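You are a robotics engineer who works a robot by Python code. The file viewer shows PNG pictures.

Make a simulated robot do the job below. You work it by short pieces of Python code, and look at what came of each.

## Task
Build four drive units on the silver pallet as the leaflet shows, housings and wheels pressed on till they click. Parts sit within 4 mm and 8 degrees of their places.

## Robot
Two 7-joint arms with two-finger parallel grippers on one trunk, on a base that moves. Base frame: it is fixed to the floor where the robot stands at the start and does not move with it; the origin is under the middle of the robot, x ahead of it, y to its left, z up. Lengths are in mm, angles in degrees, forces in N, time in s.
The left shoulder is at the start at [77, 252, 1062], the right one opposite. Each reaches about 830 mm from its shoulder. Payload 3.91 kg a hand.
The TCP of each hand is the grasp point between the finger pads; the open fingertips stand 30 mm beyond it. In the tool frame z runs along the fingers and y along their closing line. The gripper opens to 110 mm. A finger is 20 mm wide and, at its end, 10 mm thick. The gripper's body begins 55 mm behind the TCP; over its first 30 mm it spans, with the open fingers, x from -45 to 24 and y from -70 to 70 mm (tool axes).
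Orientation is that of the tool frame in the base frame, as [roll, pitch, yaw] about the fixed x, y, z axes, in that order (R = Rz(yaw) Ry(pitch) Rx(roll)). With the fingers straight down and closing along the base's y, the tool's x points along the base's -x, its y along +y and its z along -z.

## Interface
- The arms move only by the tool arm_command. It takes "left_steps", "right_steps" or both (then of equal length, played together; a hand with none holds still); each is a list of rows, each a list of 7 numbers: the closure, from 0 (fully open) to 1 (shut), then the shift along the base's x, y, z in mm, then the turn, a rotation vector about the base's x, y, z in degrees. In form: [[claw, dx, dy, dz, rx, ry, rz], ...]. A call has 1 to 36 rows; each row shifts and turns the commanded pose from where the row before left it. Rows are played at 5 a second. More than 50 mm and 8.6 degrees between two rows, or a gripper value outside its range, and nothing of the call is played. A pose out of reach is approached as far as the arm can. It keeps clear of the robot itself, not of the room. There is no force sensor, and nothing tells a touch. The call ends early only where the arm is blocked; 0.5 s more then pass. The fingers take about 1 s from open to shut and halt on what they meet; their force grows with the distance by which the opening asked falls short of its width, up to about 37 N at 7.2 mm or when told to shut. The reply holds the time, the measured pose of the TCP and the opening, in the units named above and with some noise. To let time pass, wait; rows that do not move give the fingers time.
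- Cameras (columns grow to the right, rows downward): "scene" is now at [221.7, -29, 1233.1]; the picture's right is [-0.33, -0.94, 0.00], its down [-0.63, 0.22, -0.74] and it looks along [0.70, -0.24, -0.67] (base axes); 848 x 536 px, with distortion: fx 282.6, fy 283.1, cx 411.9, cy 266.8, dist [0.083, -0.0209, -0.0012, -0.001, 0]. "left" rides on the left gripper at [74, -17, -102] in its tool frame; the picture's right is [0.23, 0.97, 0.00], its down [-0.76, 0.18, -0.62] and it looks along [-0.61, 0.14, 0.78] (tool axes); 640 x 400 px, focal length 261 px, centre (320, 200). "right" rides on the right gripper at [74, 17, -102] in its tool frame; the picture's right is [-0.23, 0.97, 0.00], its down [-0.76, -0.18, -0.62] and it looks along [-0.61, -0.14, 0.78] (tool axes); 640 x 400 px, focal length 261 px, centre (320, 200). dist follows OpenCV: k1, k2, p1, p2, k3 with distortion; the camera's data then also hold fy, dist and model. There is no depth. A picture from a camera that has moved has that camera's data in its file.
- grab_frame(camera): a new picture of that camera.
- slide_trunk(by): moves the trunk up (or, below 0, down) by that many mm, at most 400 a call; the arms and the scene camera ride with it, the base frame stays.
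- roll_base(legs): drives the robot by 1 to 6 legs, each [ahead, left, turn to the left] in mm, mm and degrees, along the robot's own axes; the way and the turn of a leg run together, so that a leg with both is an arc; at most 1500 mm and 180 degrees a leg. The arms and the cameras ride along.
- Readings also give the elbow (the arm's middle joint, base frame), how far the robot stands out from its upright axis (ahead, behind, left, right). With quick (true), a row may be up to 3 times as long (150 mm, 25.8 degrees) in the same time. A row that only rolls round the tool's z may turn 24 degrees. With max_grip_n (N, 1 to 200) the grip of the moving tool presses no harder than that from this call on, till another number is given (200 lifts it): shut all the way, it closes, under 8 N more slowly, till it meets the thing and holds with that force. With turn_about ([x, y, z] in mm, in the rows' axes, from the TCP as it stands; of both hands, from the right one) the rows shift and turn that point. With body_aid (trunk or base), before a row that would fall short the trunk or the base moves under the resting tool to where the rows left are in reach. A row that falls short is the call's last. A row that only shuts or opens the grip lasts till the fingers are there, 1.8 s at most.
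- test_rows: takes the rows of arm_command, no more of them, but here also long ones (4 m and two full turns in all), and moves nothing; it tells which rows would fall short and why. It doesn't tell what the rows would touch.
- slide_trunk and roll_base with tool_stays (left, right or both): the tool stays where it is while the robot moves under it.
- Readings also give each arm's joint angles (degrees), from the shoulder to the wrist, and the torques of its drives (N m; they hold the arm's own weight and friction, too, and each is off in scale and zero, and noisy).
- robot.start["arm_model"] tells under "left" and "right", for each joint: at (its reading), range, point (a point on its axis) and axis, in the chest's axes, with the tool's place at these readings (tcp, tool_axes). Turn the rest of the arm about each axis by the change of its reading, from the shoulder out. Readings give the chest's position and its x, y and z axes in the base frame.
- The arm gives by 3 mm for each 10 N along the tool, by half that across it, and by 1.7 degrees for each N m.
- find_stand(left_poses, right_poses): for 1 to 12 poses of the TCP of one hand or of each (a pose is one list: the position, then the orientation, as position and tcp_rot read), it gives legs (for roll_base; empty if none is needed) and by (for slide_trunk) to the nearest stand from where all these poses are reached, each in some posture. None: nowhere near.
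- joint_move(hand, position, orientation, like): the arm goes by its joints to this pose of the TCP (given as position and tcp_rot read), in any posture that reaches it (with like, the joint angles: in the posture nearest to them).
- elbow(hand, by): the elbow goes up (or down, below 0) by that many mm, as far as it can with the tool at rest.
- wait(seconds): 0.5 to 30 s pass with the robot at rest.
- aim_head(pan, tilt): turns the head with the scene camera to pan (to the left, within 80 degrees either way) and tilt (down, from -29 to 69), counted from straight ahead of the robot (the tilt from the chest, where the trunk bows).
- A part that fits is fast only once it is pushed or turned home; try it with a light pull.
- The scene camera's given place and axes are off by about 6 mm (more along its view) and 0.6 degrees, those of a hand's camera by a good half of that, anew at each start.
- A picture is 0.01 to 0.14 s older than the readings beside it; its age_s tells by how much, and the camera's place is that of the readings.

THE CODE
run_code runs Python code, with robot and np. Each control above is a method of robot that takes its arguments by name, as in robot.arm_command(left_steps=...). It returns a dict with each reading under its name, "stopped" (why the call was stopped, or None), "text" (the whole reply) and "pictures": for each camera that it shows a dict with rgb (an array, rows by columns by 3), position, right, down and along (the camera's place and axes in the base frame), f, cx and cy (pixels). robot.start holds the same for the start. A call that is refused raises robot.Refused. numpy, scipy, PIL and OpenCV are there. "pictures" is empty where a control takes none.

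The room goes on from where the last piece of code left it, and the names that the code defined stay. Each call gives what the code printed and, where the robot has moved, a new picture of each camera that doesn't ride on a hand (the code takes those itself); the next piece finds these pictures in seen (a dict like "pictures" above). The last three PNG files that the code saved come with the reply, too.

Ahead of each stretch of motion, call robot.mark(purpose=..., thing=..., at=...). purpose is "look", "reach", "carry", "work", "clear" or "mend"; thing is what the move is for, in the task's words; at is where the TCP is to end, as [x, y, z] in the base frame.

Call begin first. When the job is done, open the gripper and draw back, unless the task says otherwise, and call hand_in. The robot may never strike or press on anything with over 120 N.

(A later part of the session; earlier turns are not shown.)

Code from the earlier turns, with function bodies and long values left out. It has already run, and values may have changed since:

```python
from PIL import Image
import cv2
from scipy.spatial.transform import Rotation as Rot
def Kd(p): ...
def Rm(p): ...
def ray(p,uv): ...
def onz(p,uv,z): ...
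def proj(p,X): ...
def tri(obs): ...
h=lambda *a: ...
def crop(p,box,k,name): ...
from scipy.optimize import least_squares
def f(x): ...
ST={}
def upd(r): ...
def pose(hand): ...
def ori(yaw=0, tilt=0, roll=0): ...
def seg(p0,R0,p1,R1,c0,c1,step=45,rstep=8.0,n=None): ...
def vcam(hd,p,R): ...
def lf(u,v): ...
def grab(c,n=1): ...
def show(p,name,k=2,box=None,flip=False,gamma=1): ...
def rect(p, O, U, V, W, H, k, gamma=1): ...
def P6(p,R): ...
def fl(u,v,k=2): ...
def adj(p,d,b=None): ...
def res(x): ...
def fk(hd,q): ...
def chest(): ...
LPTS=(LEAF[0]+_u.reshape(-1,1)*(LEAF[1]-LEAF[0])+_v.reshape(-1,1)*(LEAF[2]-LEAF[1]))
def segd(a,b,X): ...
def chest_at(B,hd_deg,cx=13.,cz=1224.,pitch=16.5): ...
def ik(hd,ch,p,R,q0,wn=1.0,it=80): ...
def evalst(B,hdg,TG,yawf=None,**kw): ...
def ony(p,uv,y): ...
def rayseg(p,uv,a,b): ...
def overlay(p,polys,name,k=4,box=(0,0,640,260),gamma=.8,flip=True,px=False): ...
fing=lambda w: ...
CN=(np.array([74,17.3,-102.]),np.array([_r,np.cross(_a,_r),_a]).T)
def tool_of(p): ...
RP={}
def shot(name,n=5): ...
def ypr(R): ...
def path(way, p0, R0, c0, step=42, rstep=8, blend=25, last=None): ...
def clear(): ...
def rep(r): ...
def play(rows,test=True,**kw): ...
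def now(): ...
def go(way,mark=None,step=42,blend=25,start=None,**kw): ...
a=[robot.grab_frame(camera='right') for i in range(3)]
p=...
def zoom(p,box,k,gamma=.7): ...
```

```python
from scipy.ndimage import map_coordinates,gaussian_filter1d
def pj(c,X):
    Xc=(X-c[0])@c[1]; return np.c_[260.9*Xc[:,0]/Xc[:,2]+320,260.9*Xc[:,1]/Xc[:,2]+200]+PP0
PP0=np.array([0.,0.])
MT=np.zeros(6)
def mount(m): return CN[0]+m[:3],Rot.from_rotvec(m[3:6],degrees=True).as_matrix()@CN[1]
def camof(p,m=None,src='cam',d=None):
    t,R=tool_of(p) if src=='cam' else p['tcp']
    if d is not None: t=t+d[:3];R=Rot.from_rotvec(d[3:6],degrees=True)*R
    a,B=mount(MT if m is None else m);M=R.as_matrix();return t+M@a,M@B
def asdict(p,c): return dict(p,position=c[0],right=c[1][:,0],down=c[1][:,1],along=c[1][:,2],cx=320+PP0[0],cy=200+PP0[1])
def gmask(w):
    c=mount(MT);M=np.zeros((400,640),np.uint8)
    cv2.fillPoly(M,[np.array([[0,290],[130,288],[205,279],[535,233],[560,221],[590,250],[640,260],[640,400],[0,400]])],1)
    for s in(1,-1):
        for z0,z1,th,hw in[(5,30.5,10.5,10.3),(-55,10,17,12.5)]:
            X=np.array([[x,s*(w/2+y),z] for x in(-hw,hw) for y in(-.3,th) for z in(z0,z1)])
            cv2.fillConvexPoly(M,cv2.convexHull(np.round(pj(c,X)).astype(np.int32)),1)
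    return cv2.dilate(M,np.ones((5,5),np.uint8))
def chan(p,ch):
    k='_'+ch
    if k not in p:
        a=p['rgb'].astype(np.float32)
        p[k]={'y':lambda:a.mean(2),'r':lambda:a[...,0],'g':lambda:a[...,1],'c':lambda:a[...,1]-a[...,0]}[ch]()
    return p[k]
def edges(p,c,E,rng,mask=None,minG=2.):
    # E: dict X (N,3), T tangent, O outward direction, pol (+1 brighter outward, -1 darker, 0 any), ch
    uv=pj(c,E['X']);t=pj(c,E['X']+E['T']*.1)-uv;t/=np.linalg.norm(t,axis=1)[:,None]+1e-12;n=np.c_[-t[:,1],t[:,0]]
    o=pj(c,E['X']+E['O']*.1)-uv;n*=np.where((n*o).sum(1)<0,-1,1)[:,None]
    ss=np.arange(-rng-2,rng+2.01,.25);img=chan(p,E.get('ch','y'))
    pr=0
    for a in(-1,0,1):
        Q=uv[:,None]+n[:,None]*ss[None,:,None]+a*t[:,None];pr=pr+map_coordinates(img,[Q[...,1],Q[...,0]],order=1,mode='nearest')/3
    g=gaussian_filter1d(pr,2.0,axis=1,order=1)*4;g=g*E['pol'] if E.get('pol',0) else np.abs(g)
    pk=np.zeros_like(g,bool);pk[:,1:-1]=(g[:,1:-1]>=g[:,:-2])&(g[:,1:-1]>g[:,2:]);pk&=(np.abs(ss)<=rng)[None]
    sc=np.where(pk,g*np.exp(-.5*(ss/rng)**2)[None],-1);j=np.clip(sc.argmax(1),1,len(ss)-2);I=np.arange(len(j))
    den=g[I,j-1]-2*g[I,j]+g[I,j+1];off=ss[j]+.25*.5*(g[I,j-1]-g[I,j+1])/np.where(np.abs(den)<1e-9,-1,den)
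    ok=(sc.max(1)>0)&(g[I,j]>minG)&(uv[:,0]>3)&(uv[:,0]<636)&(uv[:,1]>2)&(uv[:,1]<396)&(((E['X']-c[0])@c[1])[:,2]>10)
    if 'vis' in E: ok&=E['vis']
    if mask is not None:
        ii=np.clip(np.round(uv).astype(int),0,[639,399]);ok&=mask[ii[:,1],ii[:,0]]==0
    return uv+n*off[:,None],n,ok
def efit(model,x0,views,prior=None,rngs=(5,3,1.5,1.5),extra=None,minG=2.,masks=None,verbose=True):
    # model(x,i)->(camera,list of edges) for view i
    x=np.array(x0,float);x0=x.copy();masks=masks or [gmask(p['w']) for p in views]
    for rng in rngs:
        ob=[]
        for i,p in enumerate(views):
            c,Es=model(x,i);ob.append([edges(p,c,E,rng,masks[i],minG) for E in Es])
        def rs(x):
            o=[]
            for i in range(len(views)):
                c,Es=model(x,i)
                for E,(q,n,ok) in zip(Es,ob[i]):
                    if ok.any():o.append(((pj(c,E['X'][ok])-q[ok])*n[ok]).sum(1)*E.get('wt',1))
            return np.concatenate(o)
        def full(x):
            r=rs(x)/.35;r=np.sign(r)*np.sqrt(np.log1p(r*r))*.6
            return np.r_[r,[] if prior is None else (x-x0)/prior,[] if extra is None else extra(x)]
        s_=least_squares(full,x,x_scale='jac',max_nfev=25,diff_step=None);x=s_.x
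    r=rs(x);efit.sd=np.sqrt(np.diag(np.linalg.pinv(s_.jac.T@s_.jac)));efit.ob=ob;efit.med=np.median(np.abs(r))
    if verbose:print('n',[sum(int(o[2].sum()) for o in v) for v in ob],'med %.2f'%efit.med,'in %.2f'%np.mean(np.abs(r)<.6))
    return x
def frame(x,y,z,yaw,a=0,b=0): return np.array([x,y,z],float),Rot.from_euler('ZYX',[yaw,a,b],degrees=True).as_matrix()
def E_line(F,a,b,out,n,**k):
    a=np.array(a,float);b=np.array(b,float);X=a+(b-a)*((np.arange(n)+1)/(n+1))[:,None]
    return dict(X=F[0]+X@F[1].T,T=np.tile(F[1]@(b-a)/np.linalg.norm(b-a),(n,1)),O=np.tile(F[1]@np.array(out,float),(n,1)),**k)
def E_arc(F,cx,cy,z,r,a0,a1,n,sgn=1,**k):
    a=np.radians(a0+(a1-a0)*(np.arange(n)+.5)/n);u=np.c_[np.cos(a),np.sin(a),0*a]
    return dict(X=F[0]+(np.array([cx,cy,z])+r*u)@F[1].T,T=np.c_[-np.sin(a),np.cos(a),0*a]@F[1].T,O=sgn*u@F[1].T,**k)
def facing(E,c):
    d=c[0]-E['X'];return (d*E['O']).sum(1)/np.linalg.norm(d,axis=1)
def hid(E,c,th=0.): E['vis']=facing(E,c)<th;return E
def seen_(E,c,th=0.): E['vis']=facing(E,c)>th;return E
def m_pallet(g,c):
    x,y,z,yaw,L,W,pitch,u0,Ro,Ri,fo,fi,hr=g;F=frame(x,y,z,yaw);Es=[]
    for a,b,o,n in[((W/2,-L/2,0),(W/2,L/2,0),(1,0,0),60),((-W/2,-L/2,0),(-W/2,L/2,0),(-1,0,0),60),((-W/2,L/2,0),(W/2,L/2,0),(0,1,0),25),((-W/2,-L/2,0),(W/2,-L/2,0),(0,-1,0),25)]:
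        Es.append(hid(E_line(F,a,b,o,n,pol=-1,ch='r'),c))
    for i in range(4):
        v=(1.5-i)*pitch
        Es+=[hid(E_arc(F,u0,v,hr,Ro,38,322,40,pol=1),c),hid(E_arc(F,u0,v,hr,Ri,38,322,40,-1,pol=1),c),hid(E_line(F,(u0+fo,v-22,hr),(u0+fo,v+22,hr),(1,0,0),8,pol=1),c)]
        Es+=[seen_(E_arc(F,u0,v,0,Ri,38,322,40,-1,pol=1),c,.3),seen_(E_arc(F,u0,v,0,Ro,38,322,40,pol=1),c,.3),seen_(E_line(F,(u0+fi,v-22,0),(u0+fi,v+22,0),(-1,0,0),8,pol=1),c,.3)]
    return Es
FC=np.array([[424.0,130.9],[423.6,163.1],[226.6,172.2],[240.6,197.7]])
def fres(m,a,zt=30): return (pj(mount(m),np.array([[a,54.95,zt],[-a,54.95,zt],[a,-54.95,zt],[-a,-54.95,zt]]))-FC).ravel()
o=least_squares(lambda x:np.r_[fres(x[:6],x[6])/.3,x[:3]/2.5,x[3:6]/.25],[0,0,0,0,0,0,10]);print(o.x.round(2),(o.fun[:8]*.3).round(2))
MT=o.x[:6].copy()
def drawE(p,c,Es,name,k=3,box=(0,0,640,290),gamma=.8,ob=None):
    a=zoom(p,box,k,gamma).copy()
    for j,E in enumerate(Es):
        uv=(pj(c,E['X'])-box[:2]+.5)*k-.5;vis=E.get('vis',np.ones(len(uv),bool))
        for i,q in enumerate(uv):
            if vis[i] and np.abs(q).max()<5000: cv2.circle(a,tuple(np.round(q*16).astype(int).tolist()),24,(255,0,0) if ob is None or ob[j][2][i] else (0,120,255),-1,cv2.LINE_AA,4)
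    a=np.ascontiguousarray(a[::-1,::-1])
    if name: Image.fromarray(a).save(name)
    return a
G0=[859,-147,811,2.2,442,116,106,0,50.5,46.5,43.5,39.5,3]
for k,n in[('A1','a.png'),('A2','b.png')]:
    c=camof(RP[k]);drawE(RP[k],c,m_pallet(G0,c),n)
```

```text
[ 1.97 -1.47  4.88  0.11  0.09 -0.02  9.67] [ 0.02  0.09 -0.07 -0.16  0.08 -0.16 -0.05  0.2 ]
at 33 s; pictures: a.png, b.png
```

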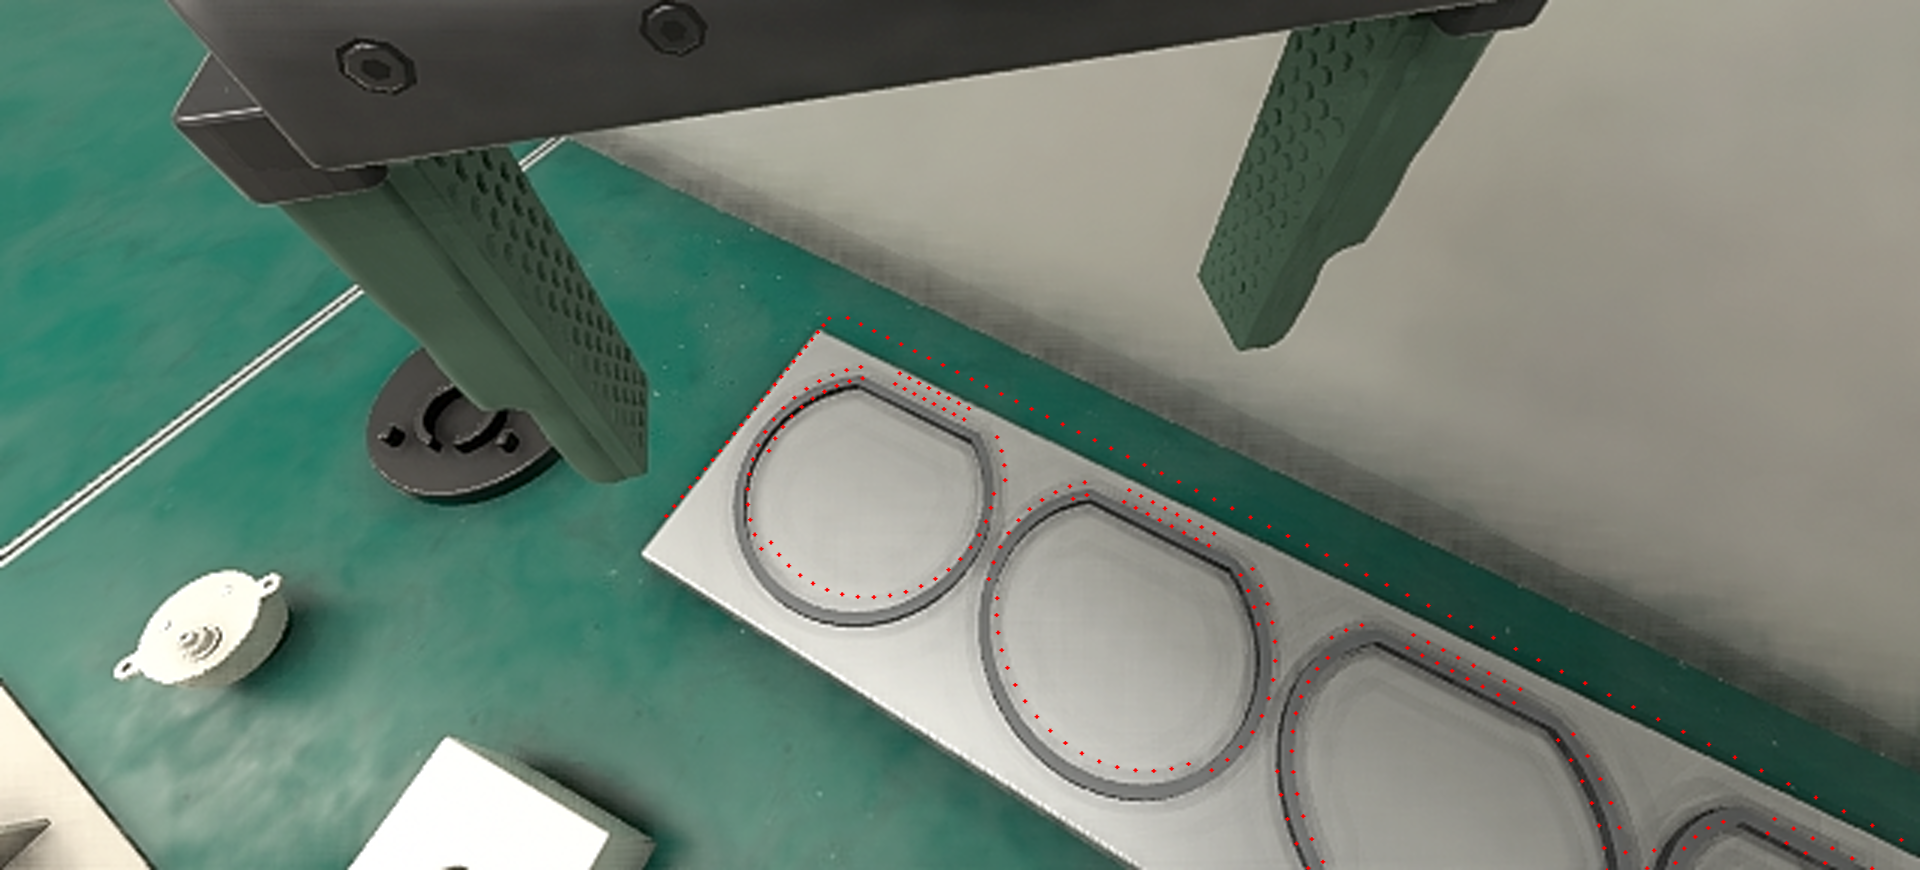

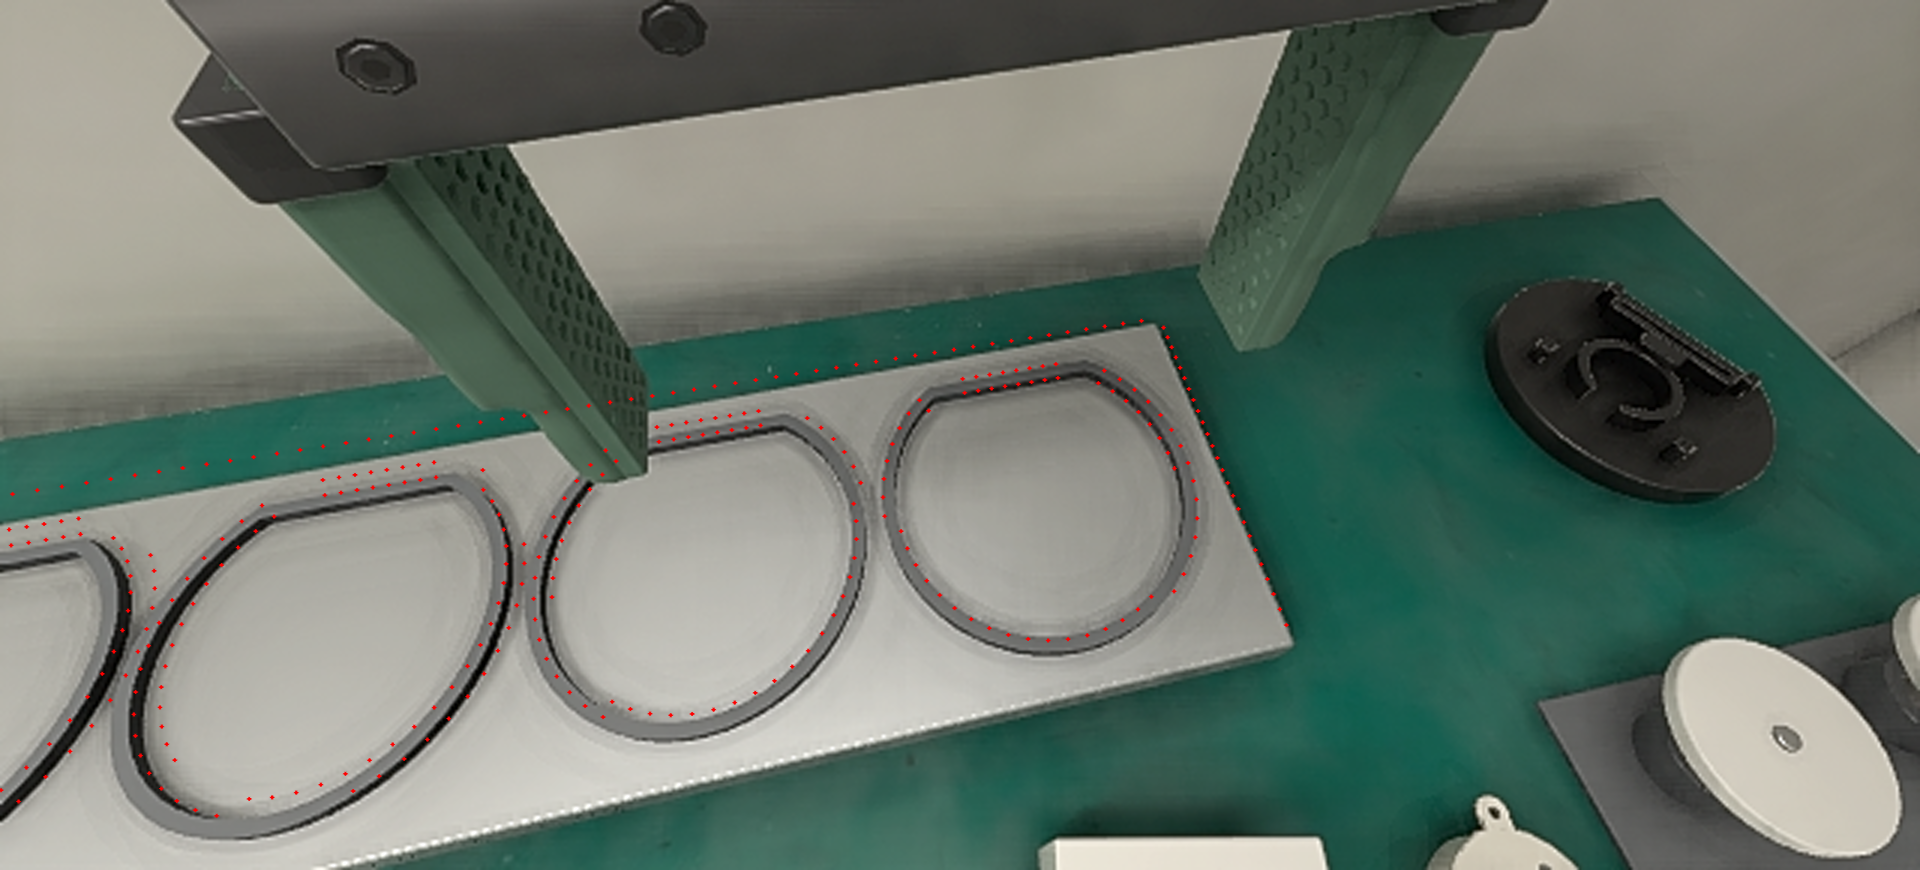

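```python
def f3(u,v): return np.array([640-u/3-.5,290-v/3-.5])
cd={k:asdict(p,camof(p)) for k,p in RP.items()}
print(tri([(cd['A1'],f3(821,330)),(cd['R7'],fl(986,644))]),tri([(cd['A1'],f3(642,552)),(cd['R7'],fl(846,599))]))
print(tri([(cd['A2'],f3(1156,324)),(cd['A3'],f3(253,795)),(cd['R6'],fl(1032,466))]),tri([(cd['A2'],f3(1293,643)),(cd['R6'],fl(946,484))]))
V=['A1','A2','A3','R7','R6'];views=[RP[k] for k in V]
out={}
for src in['cam','tcp']:
    def model(x,i):
        c=camof(views[i],x[13:19],src,x[20+6*i:26+6*i]);return c,m_pallet(x[:13],c)
    x0=np.r_[853,-147,811,3.4,442,116,106,0,50.5,46.5,43.5,39.5,3,MT,9.67,np.zeros(30)]
    pr=np.r_[np.ones(13)*20,np.ones(6)*100,100,np.tile([1,1,1,.15,.15,.15],5)]
    x=efit(model,x0,views,pr,rngs=(6,4,2,1.5),extra=lambda x:np.r_[fres(x[13:19],x[19])/.3,x[13:16]/2.5,x[16:19]/.25])
    out[src]=x;print(src,x[:13].round(2),x[13:20].round(2));print(x[20:].reshape(-1,6).round(2))
```

```text
(array([891.1,  68.3, 826.3]), [[0.2, 1.2], [0.9, -0.5]]) (array([781.9,  64.5, 821. ]), [[-0.2, 0.4], [0.3, 0.0]])
(array([ 919.5, -361.8,  814.8]), [[-0.2, -0.8], [4.2, -3.4], [-1.1, -0.6]]) (array([ 808.1, -368.1,  814.8]), [[0.1, -0.4], [-0.2, 0.0]])
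n [267, 297, 1, 140, 166] med 0.09 in 0.96
cam [ 851.12 -145.96  814.33    3.42  437.31  113.5   105.68    3.15   49.73
   45.77   36.75   36.8     4.8 ] [ 2.29 -1.53  4.99  0.06 -0.04  0.01  9.69]
[[ 0.    0.27  0.33  0.05  0.09 -0.  ]
 [-0.83  0.95 -0.27 -0.02 -0.1   0.02]
 [ 0.13  0.01  0.08  0.01 -0.01 -0.01]
 [ 0.37 -1.03 -0.08 -0.08 -0.02  0.02]
 [ 0.34 -0.2  -0.06  0.03  0.04 -0.16]]
n [266, 296, 1, 140, 167] med 0.08 in 0.95
tcp [ 850.47 -147.27  813.76    3.46  437.65  113.2   105.77    3.     49.79
   45.79   40.86   36.8     4.67] [ 2.59 -1.8   5.12 -0.01 -0.16 -0.05  9.7 ]
[[ 0.43 -0.13  0.09  0.09  0.04  0.01]
 [-0.17  1.53  0.03  0.02 -0.07  0.05]
 [-0.5  -0.03 -0.3  -0.02  0.03  0.03]
 [-0.04 -1.17  0.04 -0.11  0.01  0.  ]
 [ 0.28 -0.21  0.13  0.06 -0.   -0.14]]
at 33 s; pictures: none, as the robot has not moved
```

```python
PAL=out['cam'][:13].copy();PAL[10]=40.8
MT=(out['cam'][13:19]).copy()
def m_plate_out(F,c,R,fl_,t):
    a=np.degrees(np.arccos(fl_/R))+3;hw=np.sqrt(R*R-fl_*fl_)-3
    return [hid(E_arc(F,0,0,0,R,a,360-a,70,pol=1,ch='c'),c,-.02),seen_(E_arc(F,0,0,-t,R,a,360-a,70,pol=1,ch='c'),c,.05),
      hid(E_line(F,(fl_,-hw,0),(fl_,hw,0),(1,0,0),25,pol=1,ch='c'),c),seen_(E_line(F,(fl_,-hw,-t),(fl_,hw,-t),(1,0,0),25,pol=1,ch='c'),c,.05),
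      seen_(E_arc(F,0,0,0,R,a,360-a,70,pol=-1,ch='r'),c,.2)]
views=[RP[k] for k in['A3','A2','R6']]
def model(x,i):
    c=camof(views[i],d=np.r_[x[7+3*i:10+3*i],0,0,0]);return c,m_plate_out(frame(*x[:4]),c,*x[4:7])
print(onz(cd['A3'],f3(968,462),812),onz(cd['A3'],f3(930,318),812),onz(cd['A3'],f3(1088,366),812))
x=efit(model,np.r_[882,-528,812,-60,45,36,11,np.zeros(9)],views,np.r_[np.ones(7)*20,np.ones(9)*.8],rngs=(9,6,4,2,1.5))
print(x.round(2),efit.sd.round(2))
c,Es=model(x,0);a=drawE(views[0],c,Es,None,7,(255,75,380,192),.5,efit.ob[0]);c,Es=model(x,1);b=drawE(views[1],c,Es,None,7,(35,100,160,217),.5,efit.ob[1])
Image.fromarray(np.hstack([a,b])).save('a.png')
XB=x.copy()
def rectF(p,c,F,z,W=100,k=9,gamma=.5):
    return rect(asdict(p,c),F[0]+F[1]@[W/2,W/2,z],-F[1][:,1],-F[1][:,0],W,W,k,gamma)
Image.fromarray(np.hstack([rectF(views[i],model(x,i)[0],frame(*x[:4]),8) for i in(0,1)])).save('b.png')
```

```text
[ 872.02896056 -524.77841911  812.        ] [ 914.37301821 -548.95869402  812.        ] [ 869.64613751 -571.34326028  812.        ]
n [104, 125, 124] med 0.14 in 0.99
[ 8.7746e+02 -5.2791e+02  8.0992e+02 -6.3890e+01  4.4500e+01  3.5640e+01
  1.0310e+01 -1.8000e-01  1.5100e+00  9.1000e-01 -3.0000e-01 -8.0000e-02
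 -5.0000e-02  4.9000e-01 -1.4400e+00 -8.5000e-01] [0.59 0.52 0.75 0.45 0.13 0.17 0.22 0.52 0.49 0.55 0.51 0.67 0.56 0.63
 0.67 0.63]
at 33 s; pictures: a.png, b.png
```

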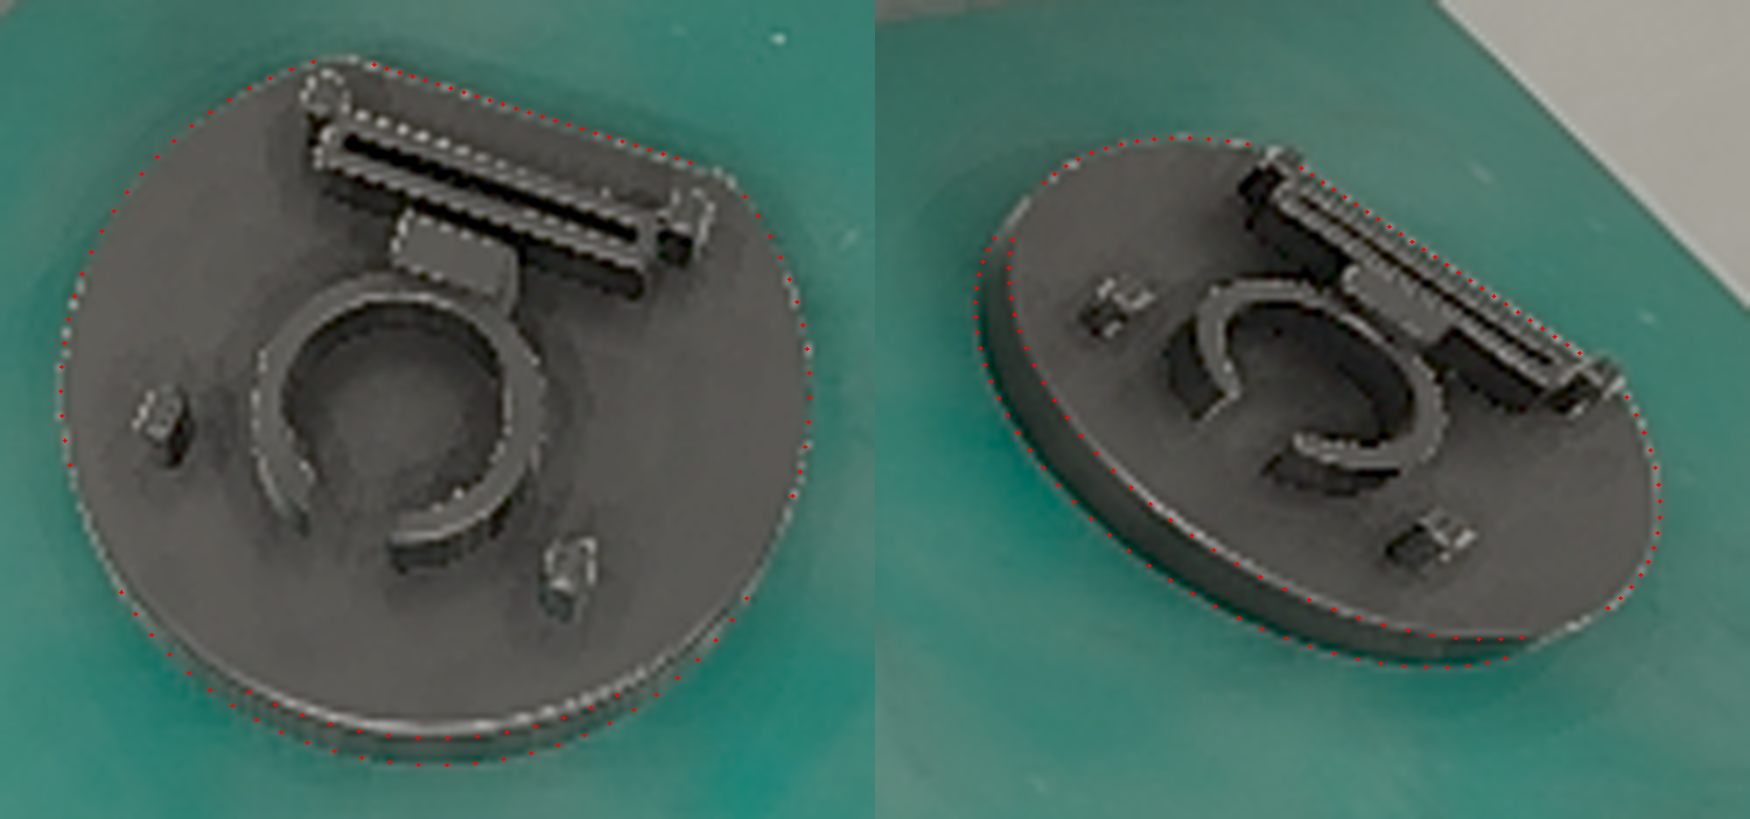

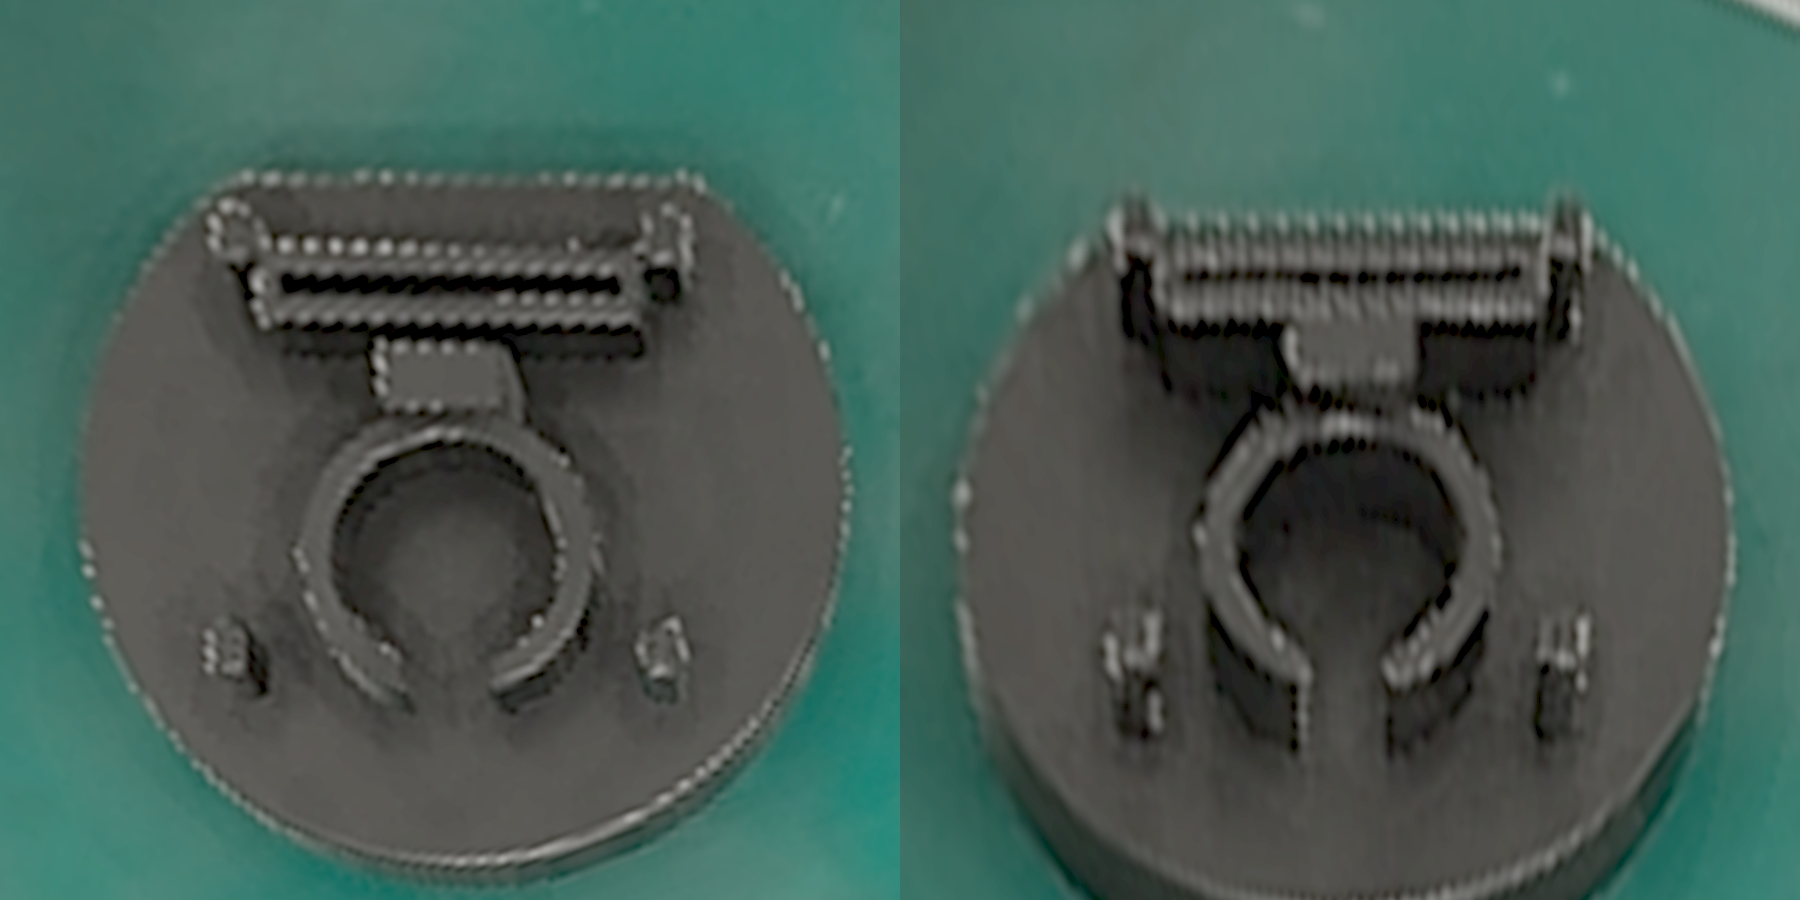

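```python
def selfmotion(q0,p,R,n=60,sg=1,ch=None):
    ch=ch or chest();q=np.array(q0,float);out=[];nv0=None
    for i in range(n):
        q,e,m,P=ik('right',ch,p,R,q,wn=0,it=4 if i else 40);out.append((q.copy(),e,m,P))
        t,Rr,Pp,A=fk('right',q);J=np.r_[np.cross(A,t-Pp).T,200*A.T];nv=np.linalg.svd(J)[2][-1]
        if nv0 is None: nv*=np.sign(nv[0])*sg
        elif nv@nv0<0:nv=-nv
        nv0=nv;q=q+nv*6
        if m<=0:break
    return out
p,R=pose('right')
for q,e,m,P in selfmotion(ST['right_joint angles'],p,R,30)[::3]:print(q.round(),round(e,1),P[3].round())
def simrows(q0,pts,ch=None):
    q=q0
    for p,R in pts:q,e,m,P=ik('right',ch or chest(),p,R,q,wn=0,it=6)
    return q,e,m,P
def line(a,Ra,b,Rb,n=25): return [(np.array(a)+(np.array(b)-a)*t,Rot.from_rotvec((Rb*Ra.inv()).as_rotvec()*t)*Ra) for t in np.linspace(0,1,n)]
for q0,_,_,P0_ in selfmotion(ST['right_joint angles'],p,R,30)[::4]:
    q,e,m,P=simrows(q0,line(p,R,[877,-529,880],R,5)+line([877,-529,880],R,[843,13,880],ori(37)))
    print(P0_[3][2].round(),'->',q.round(),round(e),round(m),P[3].round(),round(segd(P[1],P[3],LPTS)))
```

```text
[ 28. 109. -61.  85. 123. -46.  35.] 0.0 [ 629. -509. 1304.]
[ 41. 107. -69.  85. 116. -51.  38.] 0.0 [ 617. -522. 1288.]
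[ 55. 106. -77.  85. 110. -55.  40.] 0.0 [ 606. -533. 1272.]
[ 69. 106. -86.  85. 105. -59.  42.] 0.0 [ 597. -540. 1256.]
[ 83. 106. -95.  85. 100. -63.  43.] 0.0 [ 588. -546. 1239.]
[  98.  106. -104.   85.   95.  -67.   43.] 0.0 [ 581. -551. 1221.]
[ 112.  108. -113.   85.   90.  -72.   44.] 0.0 [ 573. -554. 1199.]
[ 126.  110. -120.   85.   85.  -78.   43.] 0.0 [ 566. -554. 1174.]
[ 140.  113. -126.   85.   78.  -84.   42.] 0.0 [ 560. -550. 1143.]
[ 153.  118. -129.   85.   70.  -91.   40.] 0.0 [ 557. -541. 1107.]
1304.0 -> [ 63.  38. -49.  88.  56. -99.  35.] 0 16 [ 723. -270. 1041.] 105
1283.0 -> [ 71.  42. -61.  88.  64. -92.  39.] 0 23 [ 741. -278. 1073.] 121
1261.0 -> [ 80.  44. -76.  88.  71. -85.  42.] 0 30 [ 755. -280. 1109.] 136
1239.0 -> [ 91.  45. -92.  88.  79. -77.  44.] 0 38 [ 766. -276. 1146.] 149
1214.0 -> [ 101.   44. -107.   88.   86.  -69.   45.] 0 40 [ 773. -265. 1183.] 162
1183.0 -> [ 111.   41. -122.   88.   94.  -60.   45.] 0 25 [ 775. -248. 1220.] 173
1143.0 -> [ 117.   37. -133.   88.  101.  -54.   44.] 0 14 [ 773. -231. 1246.] 180
1095.0 -> [ 117.   37. -133.   88.  101.  -54.   44.] 0 14 [ 773. -231. 1246.] 180
at 33 s; pictures: none, as the robot has not moved
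```

```python
def shot(name,n=5):
    p=grab('right',n);p['w']=ST['right_grip_width'];p['tcp']=pose('right');RP[name]=p;return p
PL=dict(R=44.5,fl=35.65,t=10.3)
def fitplate(p,x0,rngs=(6,4,2,1.5),pr=(5,5,3,5),img='a.png'):
    c=camof(p)
    def model(x,i): return c,m_plate_out(frame(*x),c,PL['R'],PL['fl'],PL['t'])
    x=efit(model,x0,[p],np.array(pr,float),rngs=rngs);print('plate',x.round(2),efit.sd.round(2))
    if img: drawbox(p,c,model(x,0)[1],img,efit.ob[0])
    return x
def drawbox(p,c,Es,name,ob=None,size=1000,gamma=.6,m=12):
    uv=np.vstack([pj(c,E['X']) for E in Es]);lo=np.clip(uv.min(0)-m,0,[600,360]).astype(int);hi=np.clip(uv.max(0)+m,[40,40],[640,400]).astype(int)
    return drawE(p,c,Es,name,max(2,min(14,int(size/(hi-lo).max()))),(lo[0],lo[1],hi[0],hi[1]),gamma,ob)
robot.mark(purpose='reach',thing='base plate',at=[877.6,-529.4,833])
r=upd(robot.elbow(hand='right',by=-60));rep(r)
r=go([([877.6,-529.4,862],ori(-32))])
p=shot('A4');print(now()[0],ypr(now()[1]))
xb=fitplate(p,[877.6,-529.4,809,-63.9])
```

```text
t 34.7 tcp [ 864.8 -514.2  914.8] ypr [-30.1  -0.1   0.2] w 109.9 elbow [592.9, -542.0, 1248.0] q [76.0, 106.0, -91.0, 85.0, 102.0, -61.0, 42.0] leaf (231, 400)  
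t 35.8 tcp [ 876.2 -532.1  864.3] ypr [-32.   -0.   -0.2] w 109.9 elbow [620.4, -529.4, 1227.7] q [74.0, 99.0, -97.0, 74.0, 108.0, -54.0, 38.0] leaf (231, 391)  
[ 877.57668158 -529.95378853  863.54155501] [-31.88248471   0.16791703  -0.07996857]
n [96] med 0.10 in 0.93
plate [ 877.69 -529.31  810.28  -64.27] [0.08 0.07 0.16 0.48]
at 36 s; pictures: scene, a.png
```

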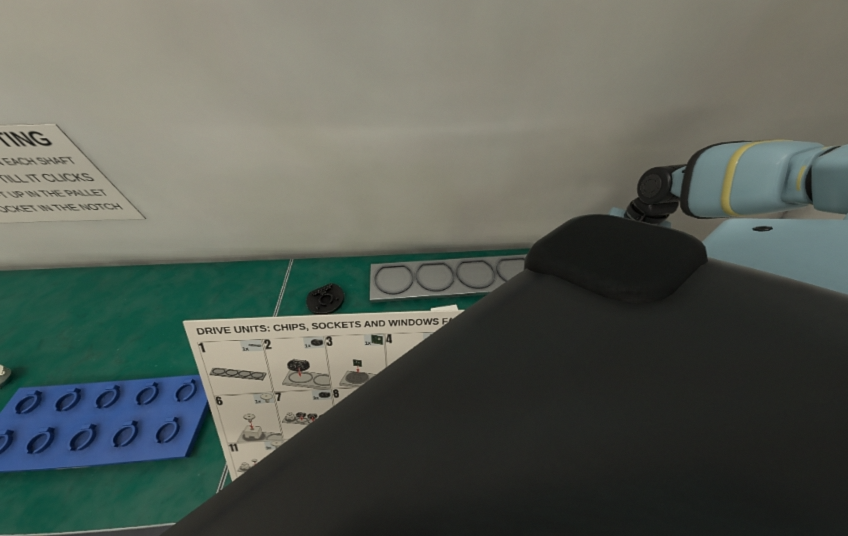

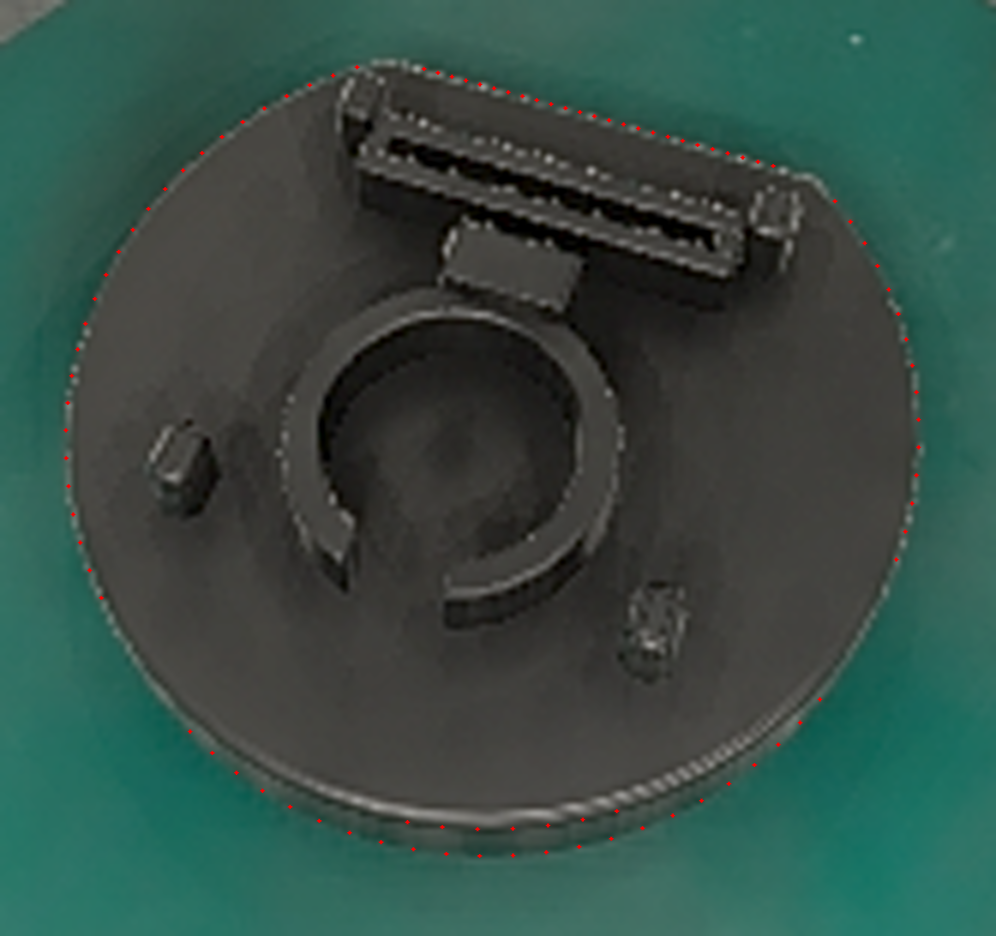

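```python
cl=lambda w:float(np.clip(1-w/110,0,1))
def grip(w,n=1,**kw):
    return play([[cl(w),0,0,0,0,0,0]]*n,test=False,**kw)
r=go([([xb[0],xb[1],xb[2]-10.3+4+30],ori(-32),cl(100))],step=20)
r=grip(78)
p=shot('A5');print(now()[0],ypr(now()[1]))
xg=fitplate(p,xb)
```

```text
t 37.1 tcp [ 876.3 -531.3  833. ] ypr [-32.   -0.   -0.2] w 99.7 elbow [633.9, -518.7, 1212.0] q [72.0, 95.0, -100.0, 71.0, 111.0, -50.0, 36.0] leaf (230, 381)  
t 37.7 tcp [ 876.2 -531.6  832.8] ypr [-32.   -0.   -0.2] w 88.4 elbow [633.9, -518.7, 1212.0] q [72.0, 95.0, -100.0, 71.0, 111.0, -50.0, 36.0] leaf (230, 382)  
[ 877.7861628  -529.89205052  832.96172224] [-32.00519087   0.09145379  -0.1429364 ]
n [86] med 0.15 in 0.85
plate [ 878.01 -530.44  809.48  -64.32] [0.08 0.09 0.14 0.46]
at 38 s; pictures: scene, a.png
```

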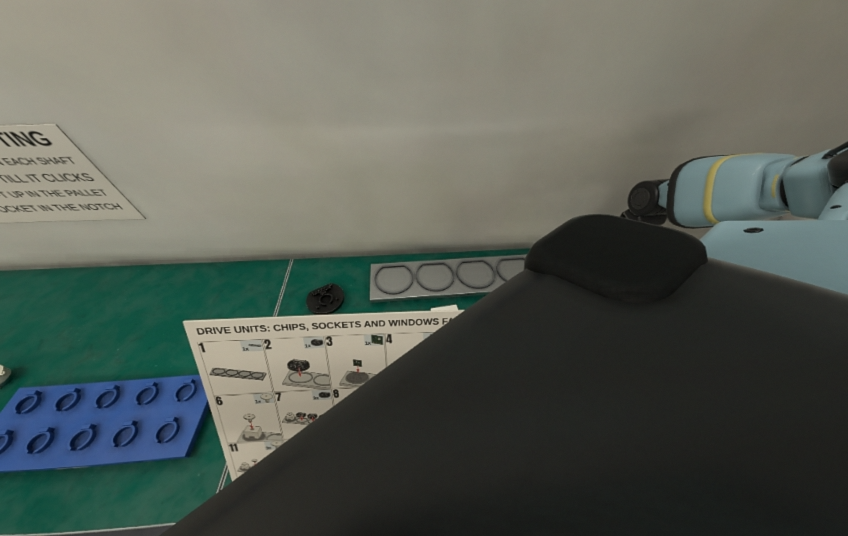

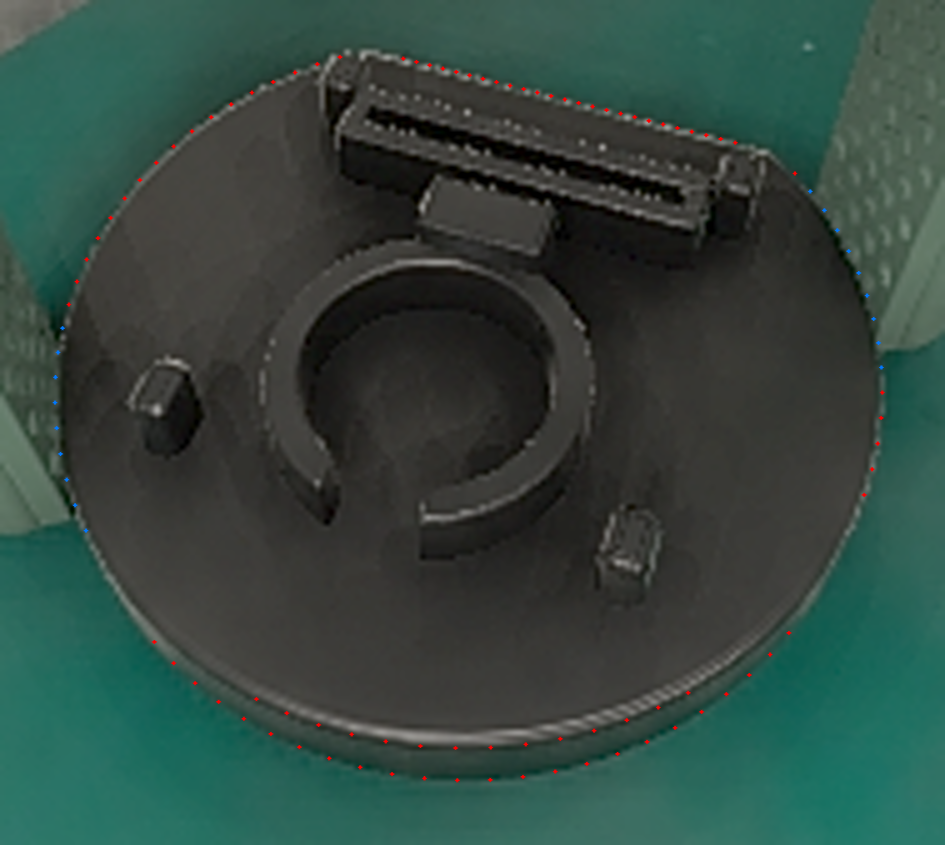

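```python
def nest(i,g=None):
    g=PAL if g is None else g;F=frame(*g[:4]);return F[0]+F[1]@[g[7],(2.5-i)*g[6],0]
p0,R0_=now();n1=nest(1)
r=go([(p0+[0,0,50],None),([855,-200,885],ori(10)),([n1[0],n1[1],885],ori(35.7)),([n1[0],n1[1],866],ori(35.7))],('carry','base plate'),blend=18)
p=shot('A6');print(now()[0],ypr(now()[1]));show(p,'a.png',3,(0,0,640,290),True,.7)
```

```text
t 41.5 tcp [844.5  11.4 869.4] ypr [35.2 -0.2 -0.1] w 88.4 elbow [761.0, -275.0, 1130.7] q [86.0, 45.0, -87.0, 87.0, 76.0, -78.0, 44.0] leaf (145, 197)  
[843.33309605  13.88717402 869.54774532] [ 3.52652522e+01 -1.16806430e-01  5.32084635e-03]
at 42 s; pictures: scene, a.png
```

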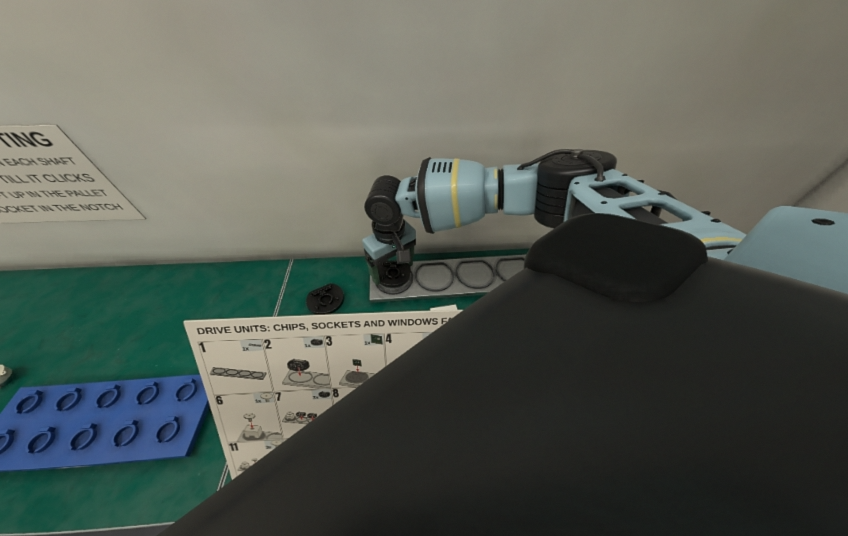

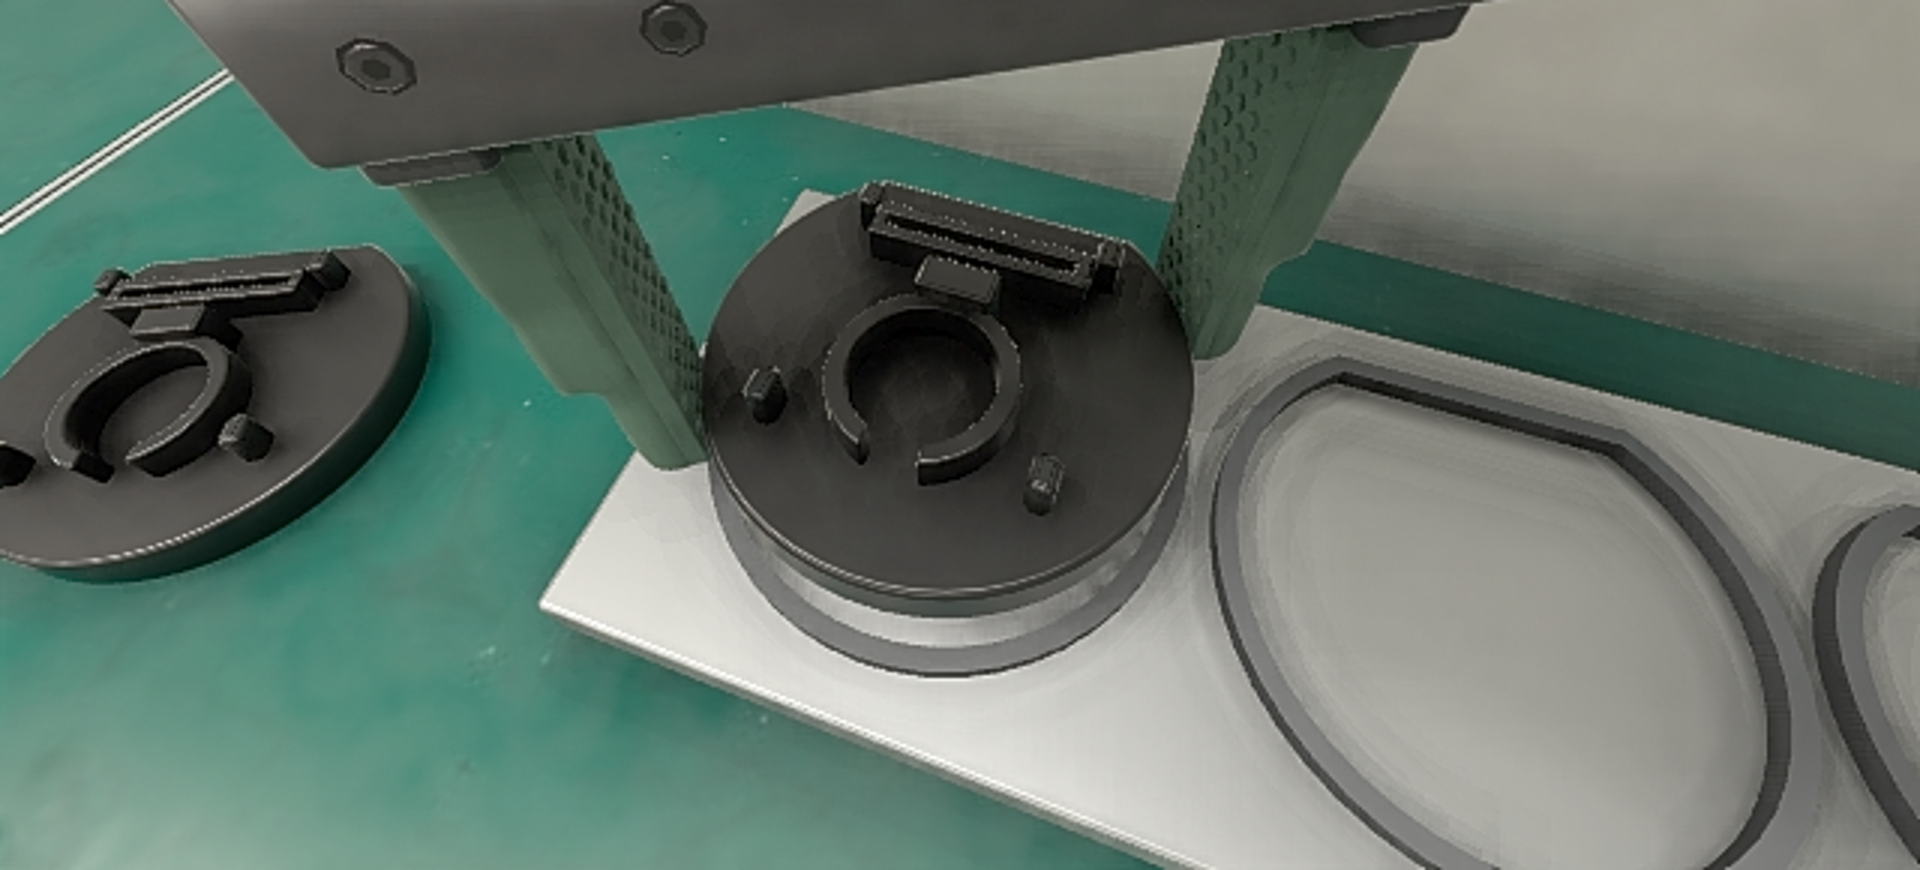

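```python
def hull_mask(c,X,M=None,d=5):
    M=np.zeros((400,640),np.uint8) if M is None else M
    Z=((X-c[0])@c[1])[:,2]
    if Z.min()<5: return M
    m=np.zeros((400,640),np.uint8);cv2.fillConvexPoly(m,cv2.convexHull(np.round(np.clip(pj(c,X),-3000,3000)).astype(np.int32)),1)
    return M|cv2.dilate(m,np.ones((d,d),np.uint8))
def cyl(F,r,z0,z1,cx=0,cy=0):
    a=np.linspace(0,2*np.pi,40);return F[0]+np.array([[cx+r*np.cos(t),cy+r*np.sin(t),z] for t in a for z in(z0,z1)])@F[1].T
def box_(F,x0,x1,y0,y1,z0,z1): return F[0]+np.array([[x,y,z] for x in(x0,x1) for y in(y0,y1) for z in(z0,z1)])@F[1].T
def platepts(F):
    X=(cyl((np.zeros(3),np.eye(3)),44.6,-10.5,0));X[:,0]=np.minimum(X[:,0],35.7)
    return np.vstack([F[0]+X@F[1].T,box_(F,-25,26,-26,26,0,10)])
def intool(p,F):
    t,R=tool_of(p);M=R.as_matrix();return M.T@(F[0]-t),M.T@F[1]
def fromtool(p,Ft):
    t,R=tool_of(p) if isinstance(p,dict) else p;M=R.as_matrix();return t+M@Ft[0],M@Ft[1]
def xyzypr(F): return np.r_[F[0],Rot.from_matrix(F[1]).as_euler('ZYX',degrees=True)]
def fitpallet(p,occ=(),img='a.png',rngs=(7,4,2,1.5),g0=None):
    M=gmask(p['w']);c0=camof(p)
    for X in occ:M=hull_mask(c0,X,M)
    g0=PAL if g0 is None else g0
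    def model(x,i):
        c=camof(p,d=np.r_[0,0,0,x[4:6],0]);return c,m_pallet(np.r_[x[:4],PAL[4:]],c)
    x=efit(model,np.r_[g0[:4],0,0],[p],np.array([5,5,5,1,.15,.15]),rngs=rngs,masks=[M]);print('pallet',x.round(2),efit.sd.round(2))
    if img:c,Es=model(x,0);drawE(p,c,Es,img,3,(0,0,640,260),.7,efit.ob[0])
    return np.r_[x[:4],PAL[4:]]
def m_plate_any(F,c):
    Es=m_plate_out(F,c,PL['R'],PL['fl'],PL['t'])
    for E in Es[:4]:E['ch']='g'
    return Es
def fitheld(p,F0,mfun,img='b.png',pr=(2,2,1,2,1,1),rngs=(4,2,1.5),mask=None,minG=2.):
    c=camof(p)
    def model(x,i): return c,mfun(frame(*x),c)
    x=efit(model,xyzypr(F0),[p],np.array(pr,float),rngs=rngs,masks=None if mask is None else [mask],minG=minG);print('part',x.round(2),efit.sd.round(2))
    if img: drawbox(p,c,model(x,0)[1],img,efit.ob[0])
    return frame(*x)
Ft=intool(RP['A5'],frame(*xg));print('in tool',Ft[0].round(2))
p=shot('A6');print(now()[0],ypr(now()[1]))
F=fromtool(p,Ft);print(xyzypr(F).round(2))
F2=fitheld(p,F,m_plate_any)
g=fitpallet(p,[platepts(F)]);print(nest(1,g))
```

```text
in tool [-0.44 -0.28 23.48]
[843.33309605  13.88717402 869.54774532] [ 3.52652522e+01 -1.16806430e-01  5.32084635e-03]
[8.4382e+02 1.3880e+01 8.4606e+02 2.9500e+00 2.6000e-01 1.0000e-02]
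n [84] med 0.15 in 0.82
part [ 8.4393e+02  1.4010e+01  8.4538e+02  2.5000e+00  1.1100e+00 -3.9000e-01] [0.12 0.12 0.29 0.57 0.34 0.43]
n [124] med 0.08 in 0.99
pallet [ 8.5090e+02 -1.4424e+02  8.1421e+02  3.3900e+00  0.0000e+00 -2.0000e-02] [0.14 0.11 0.16 0.05 0.07 0.1 ]
[844.65715609  14.18278839 814.2083251 ]
at 42 s; pictures: b.png, a.png
```

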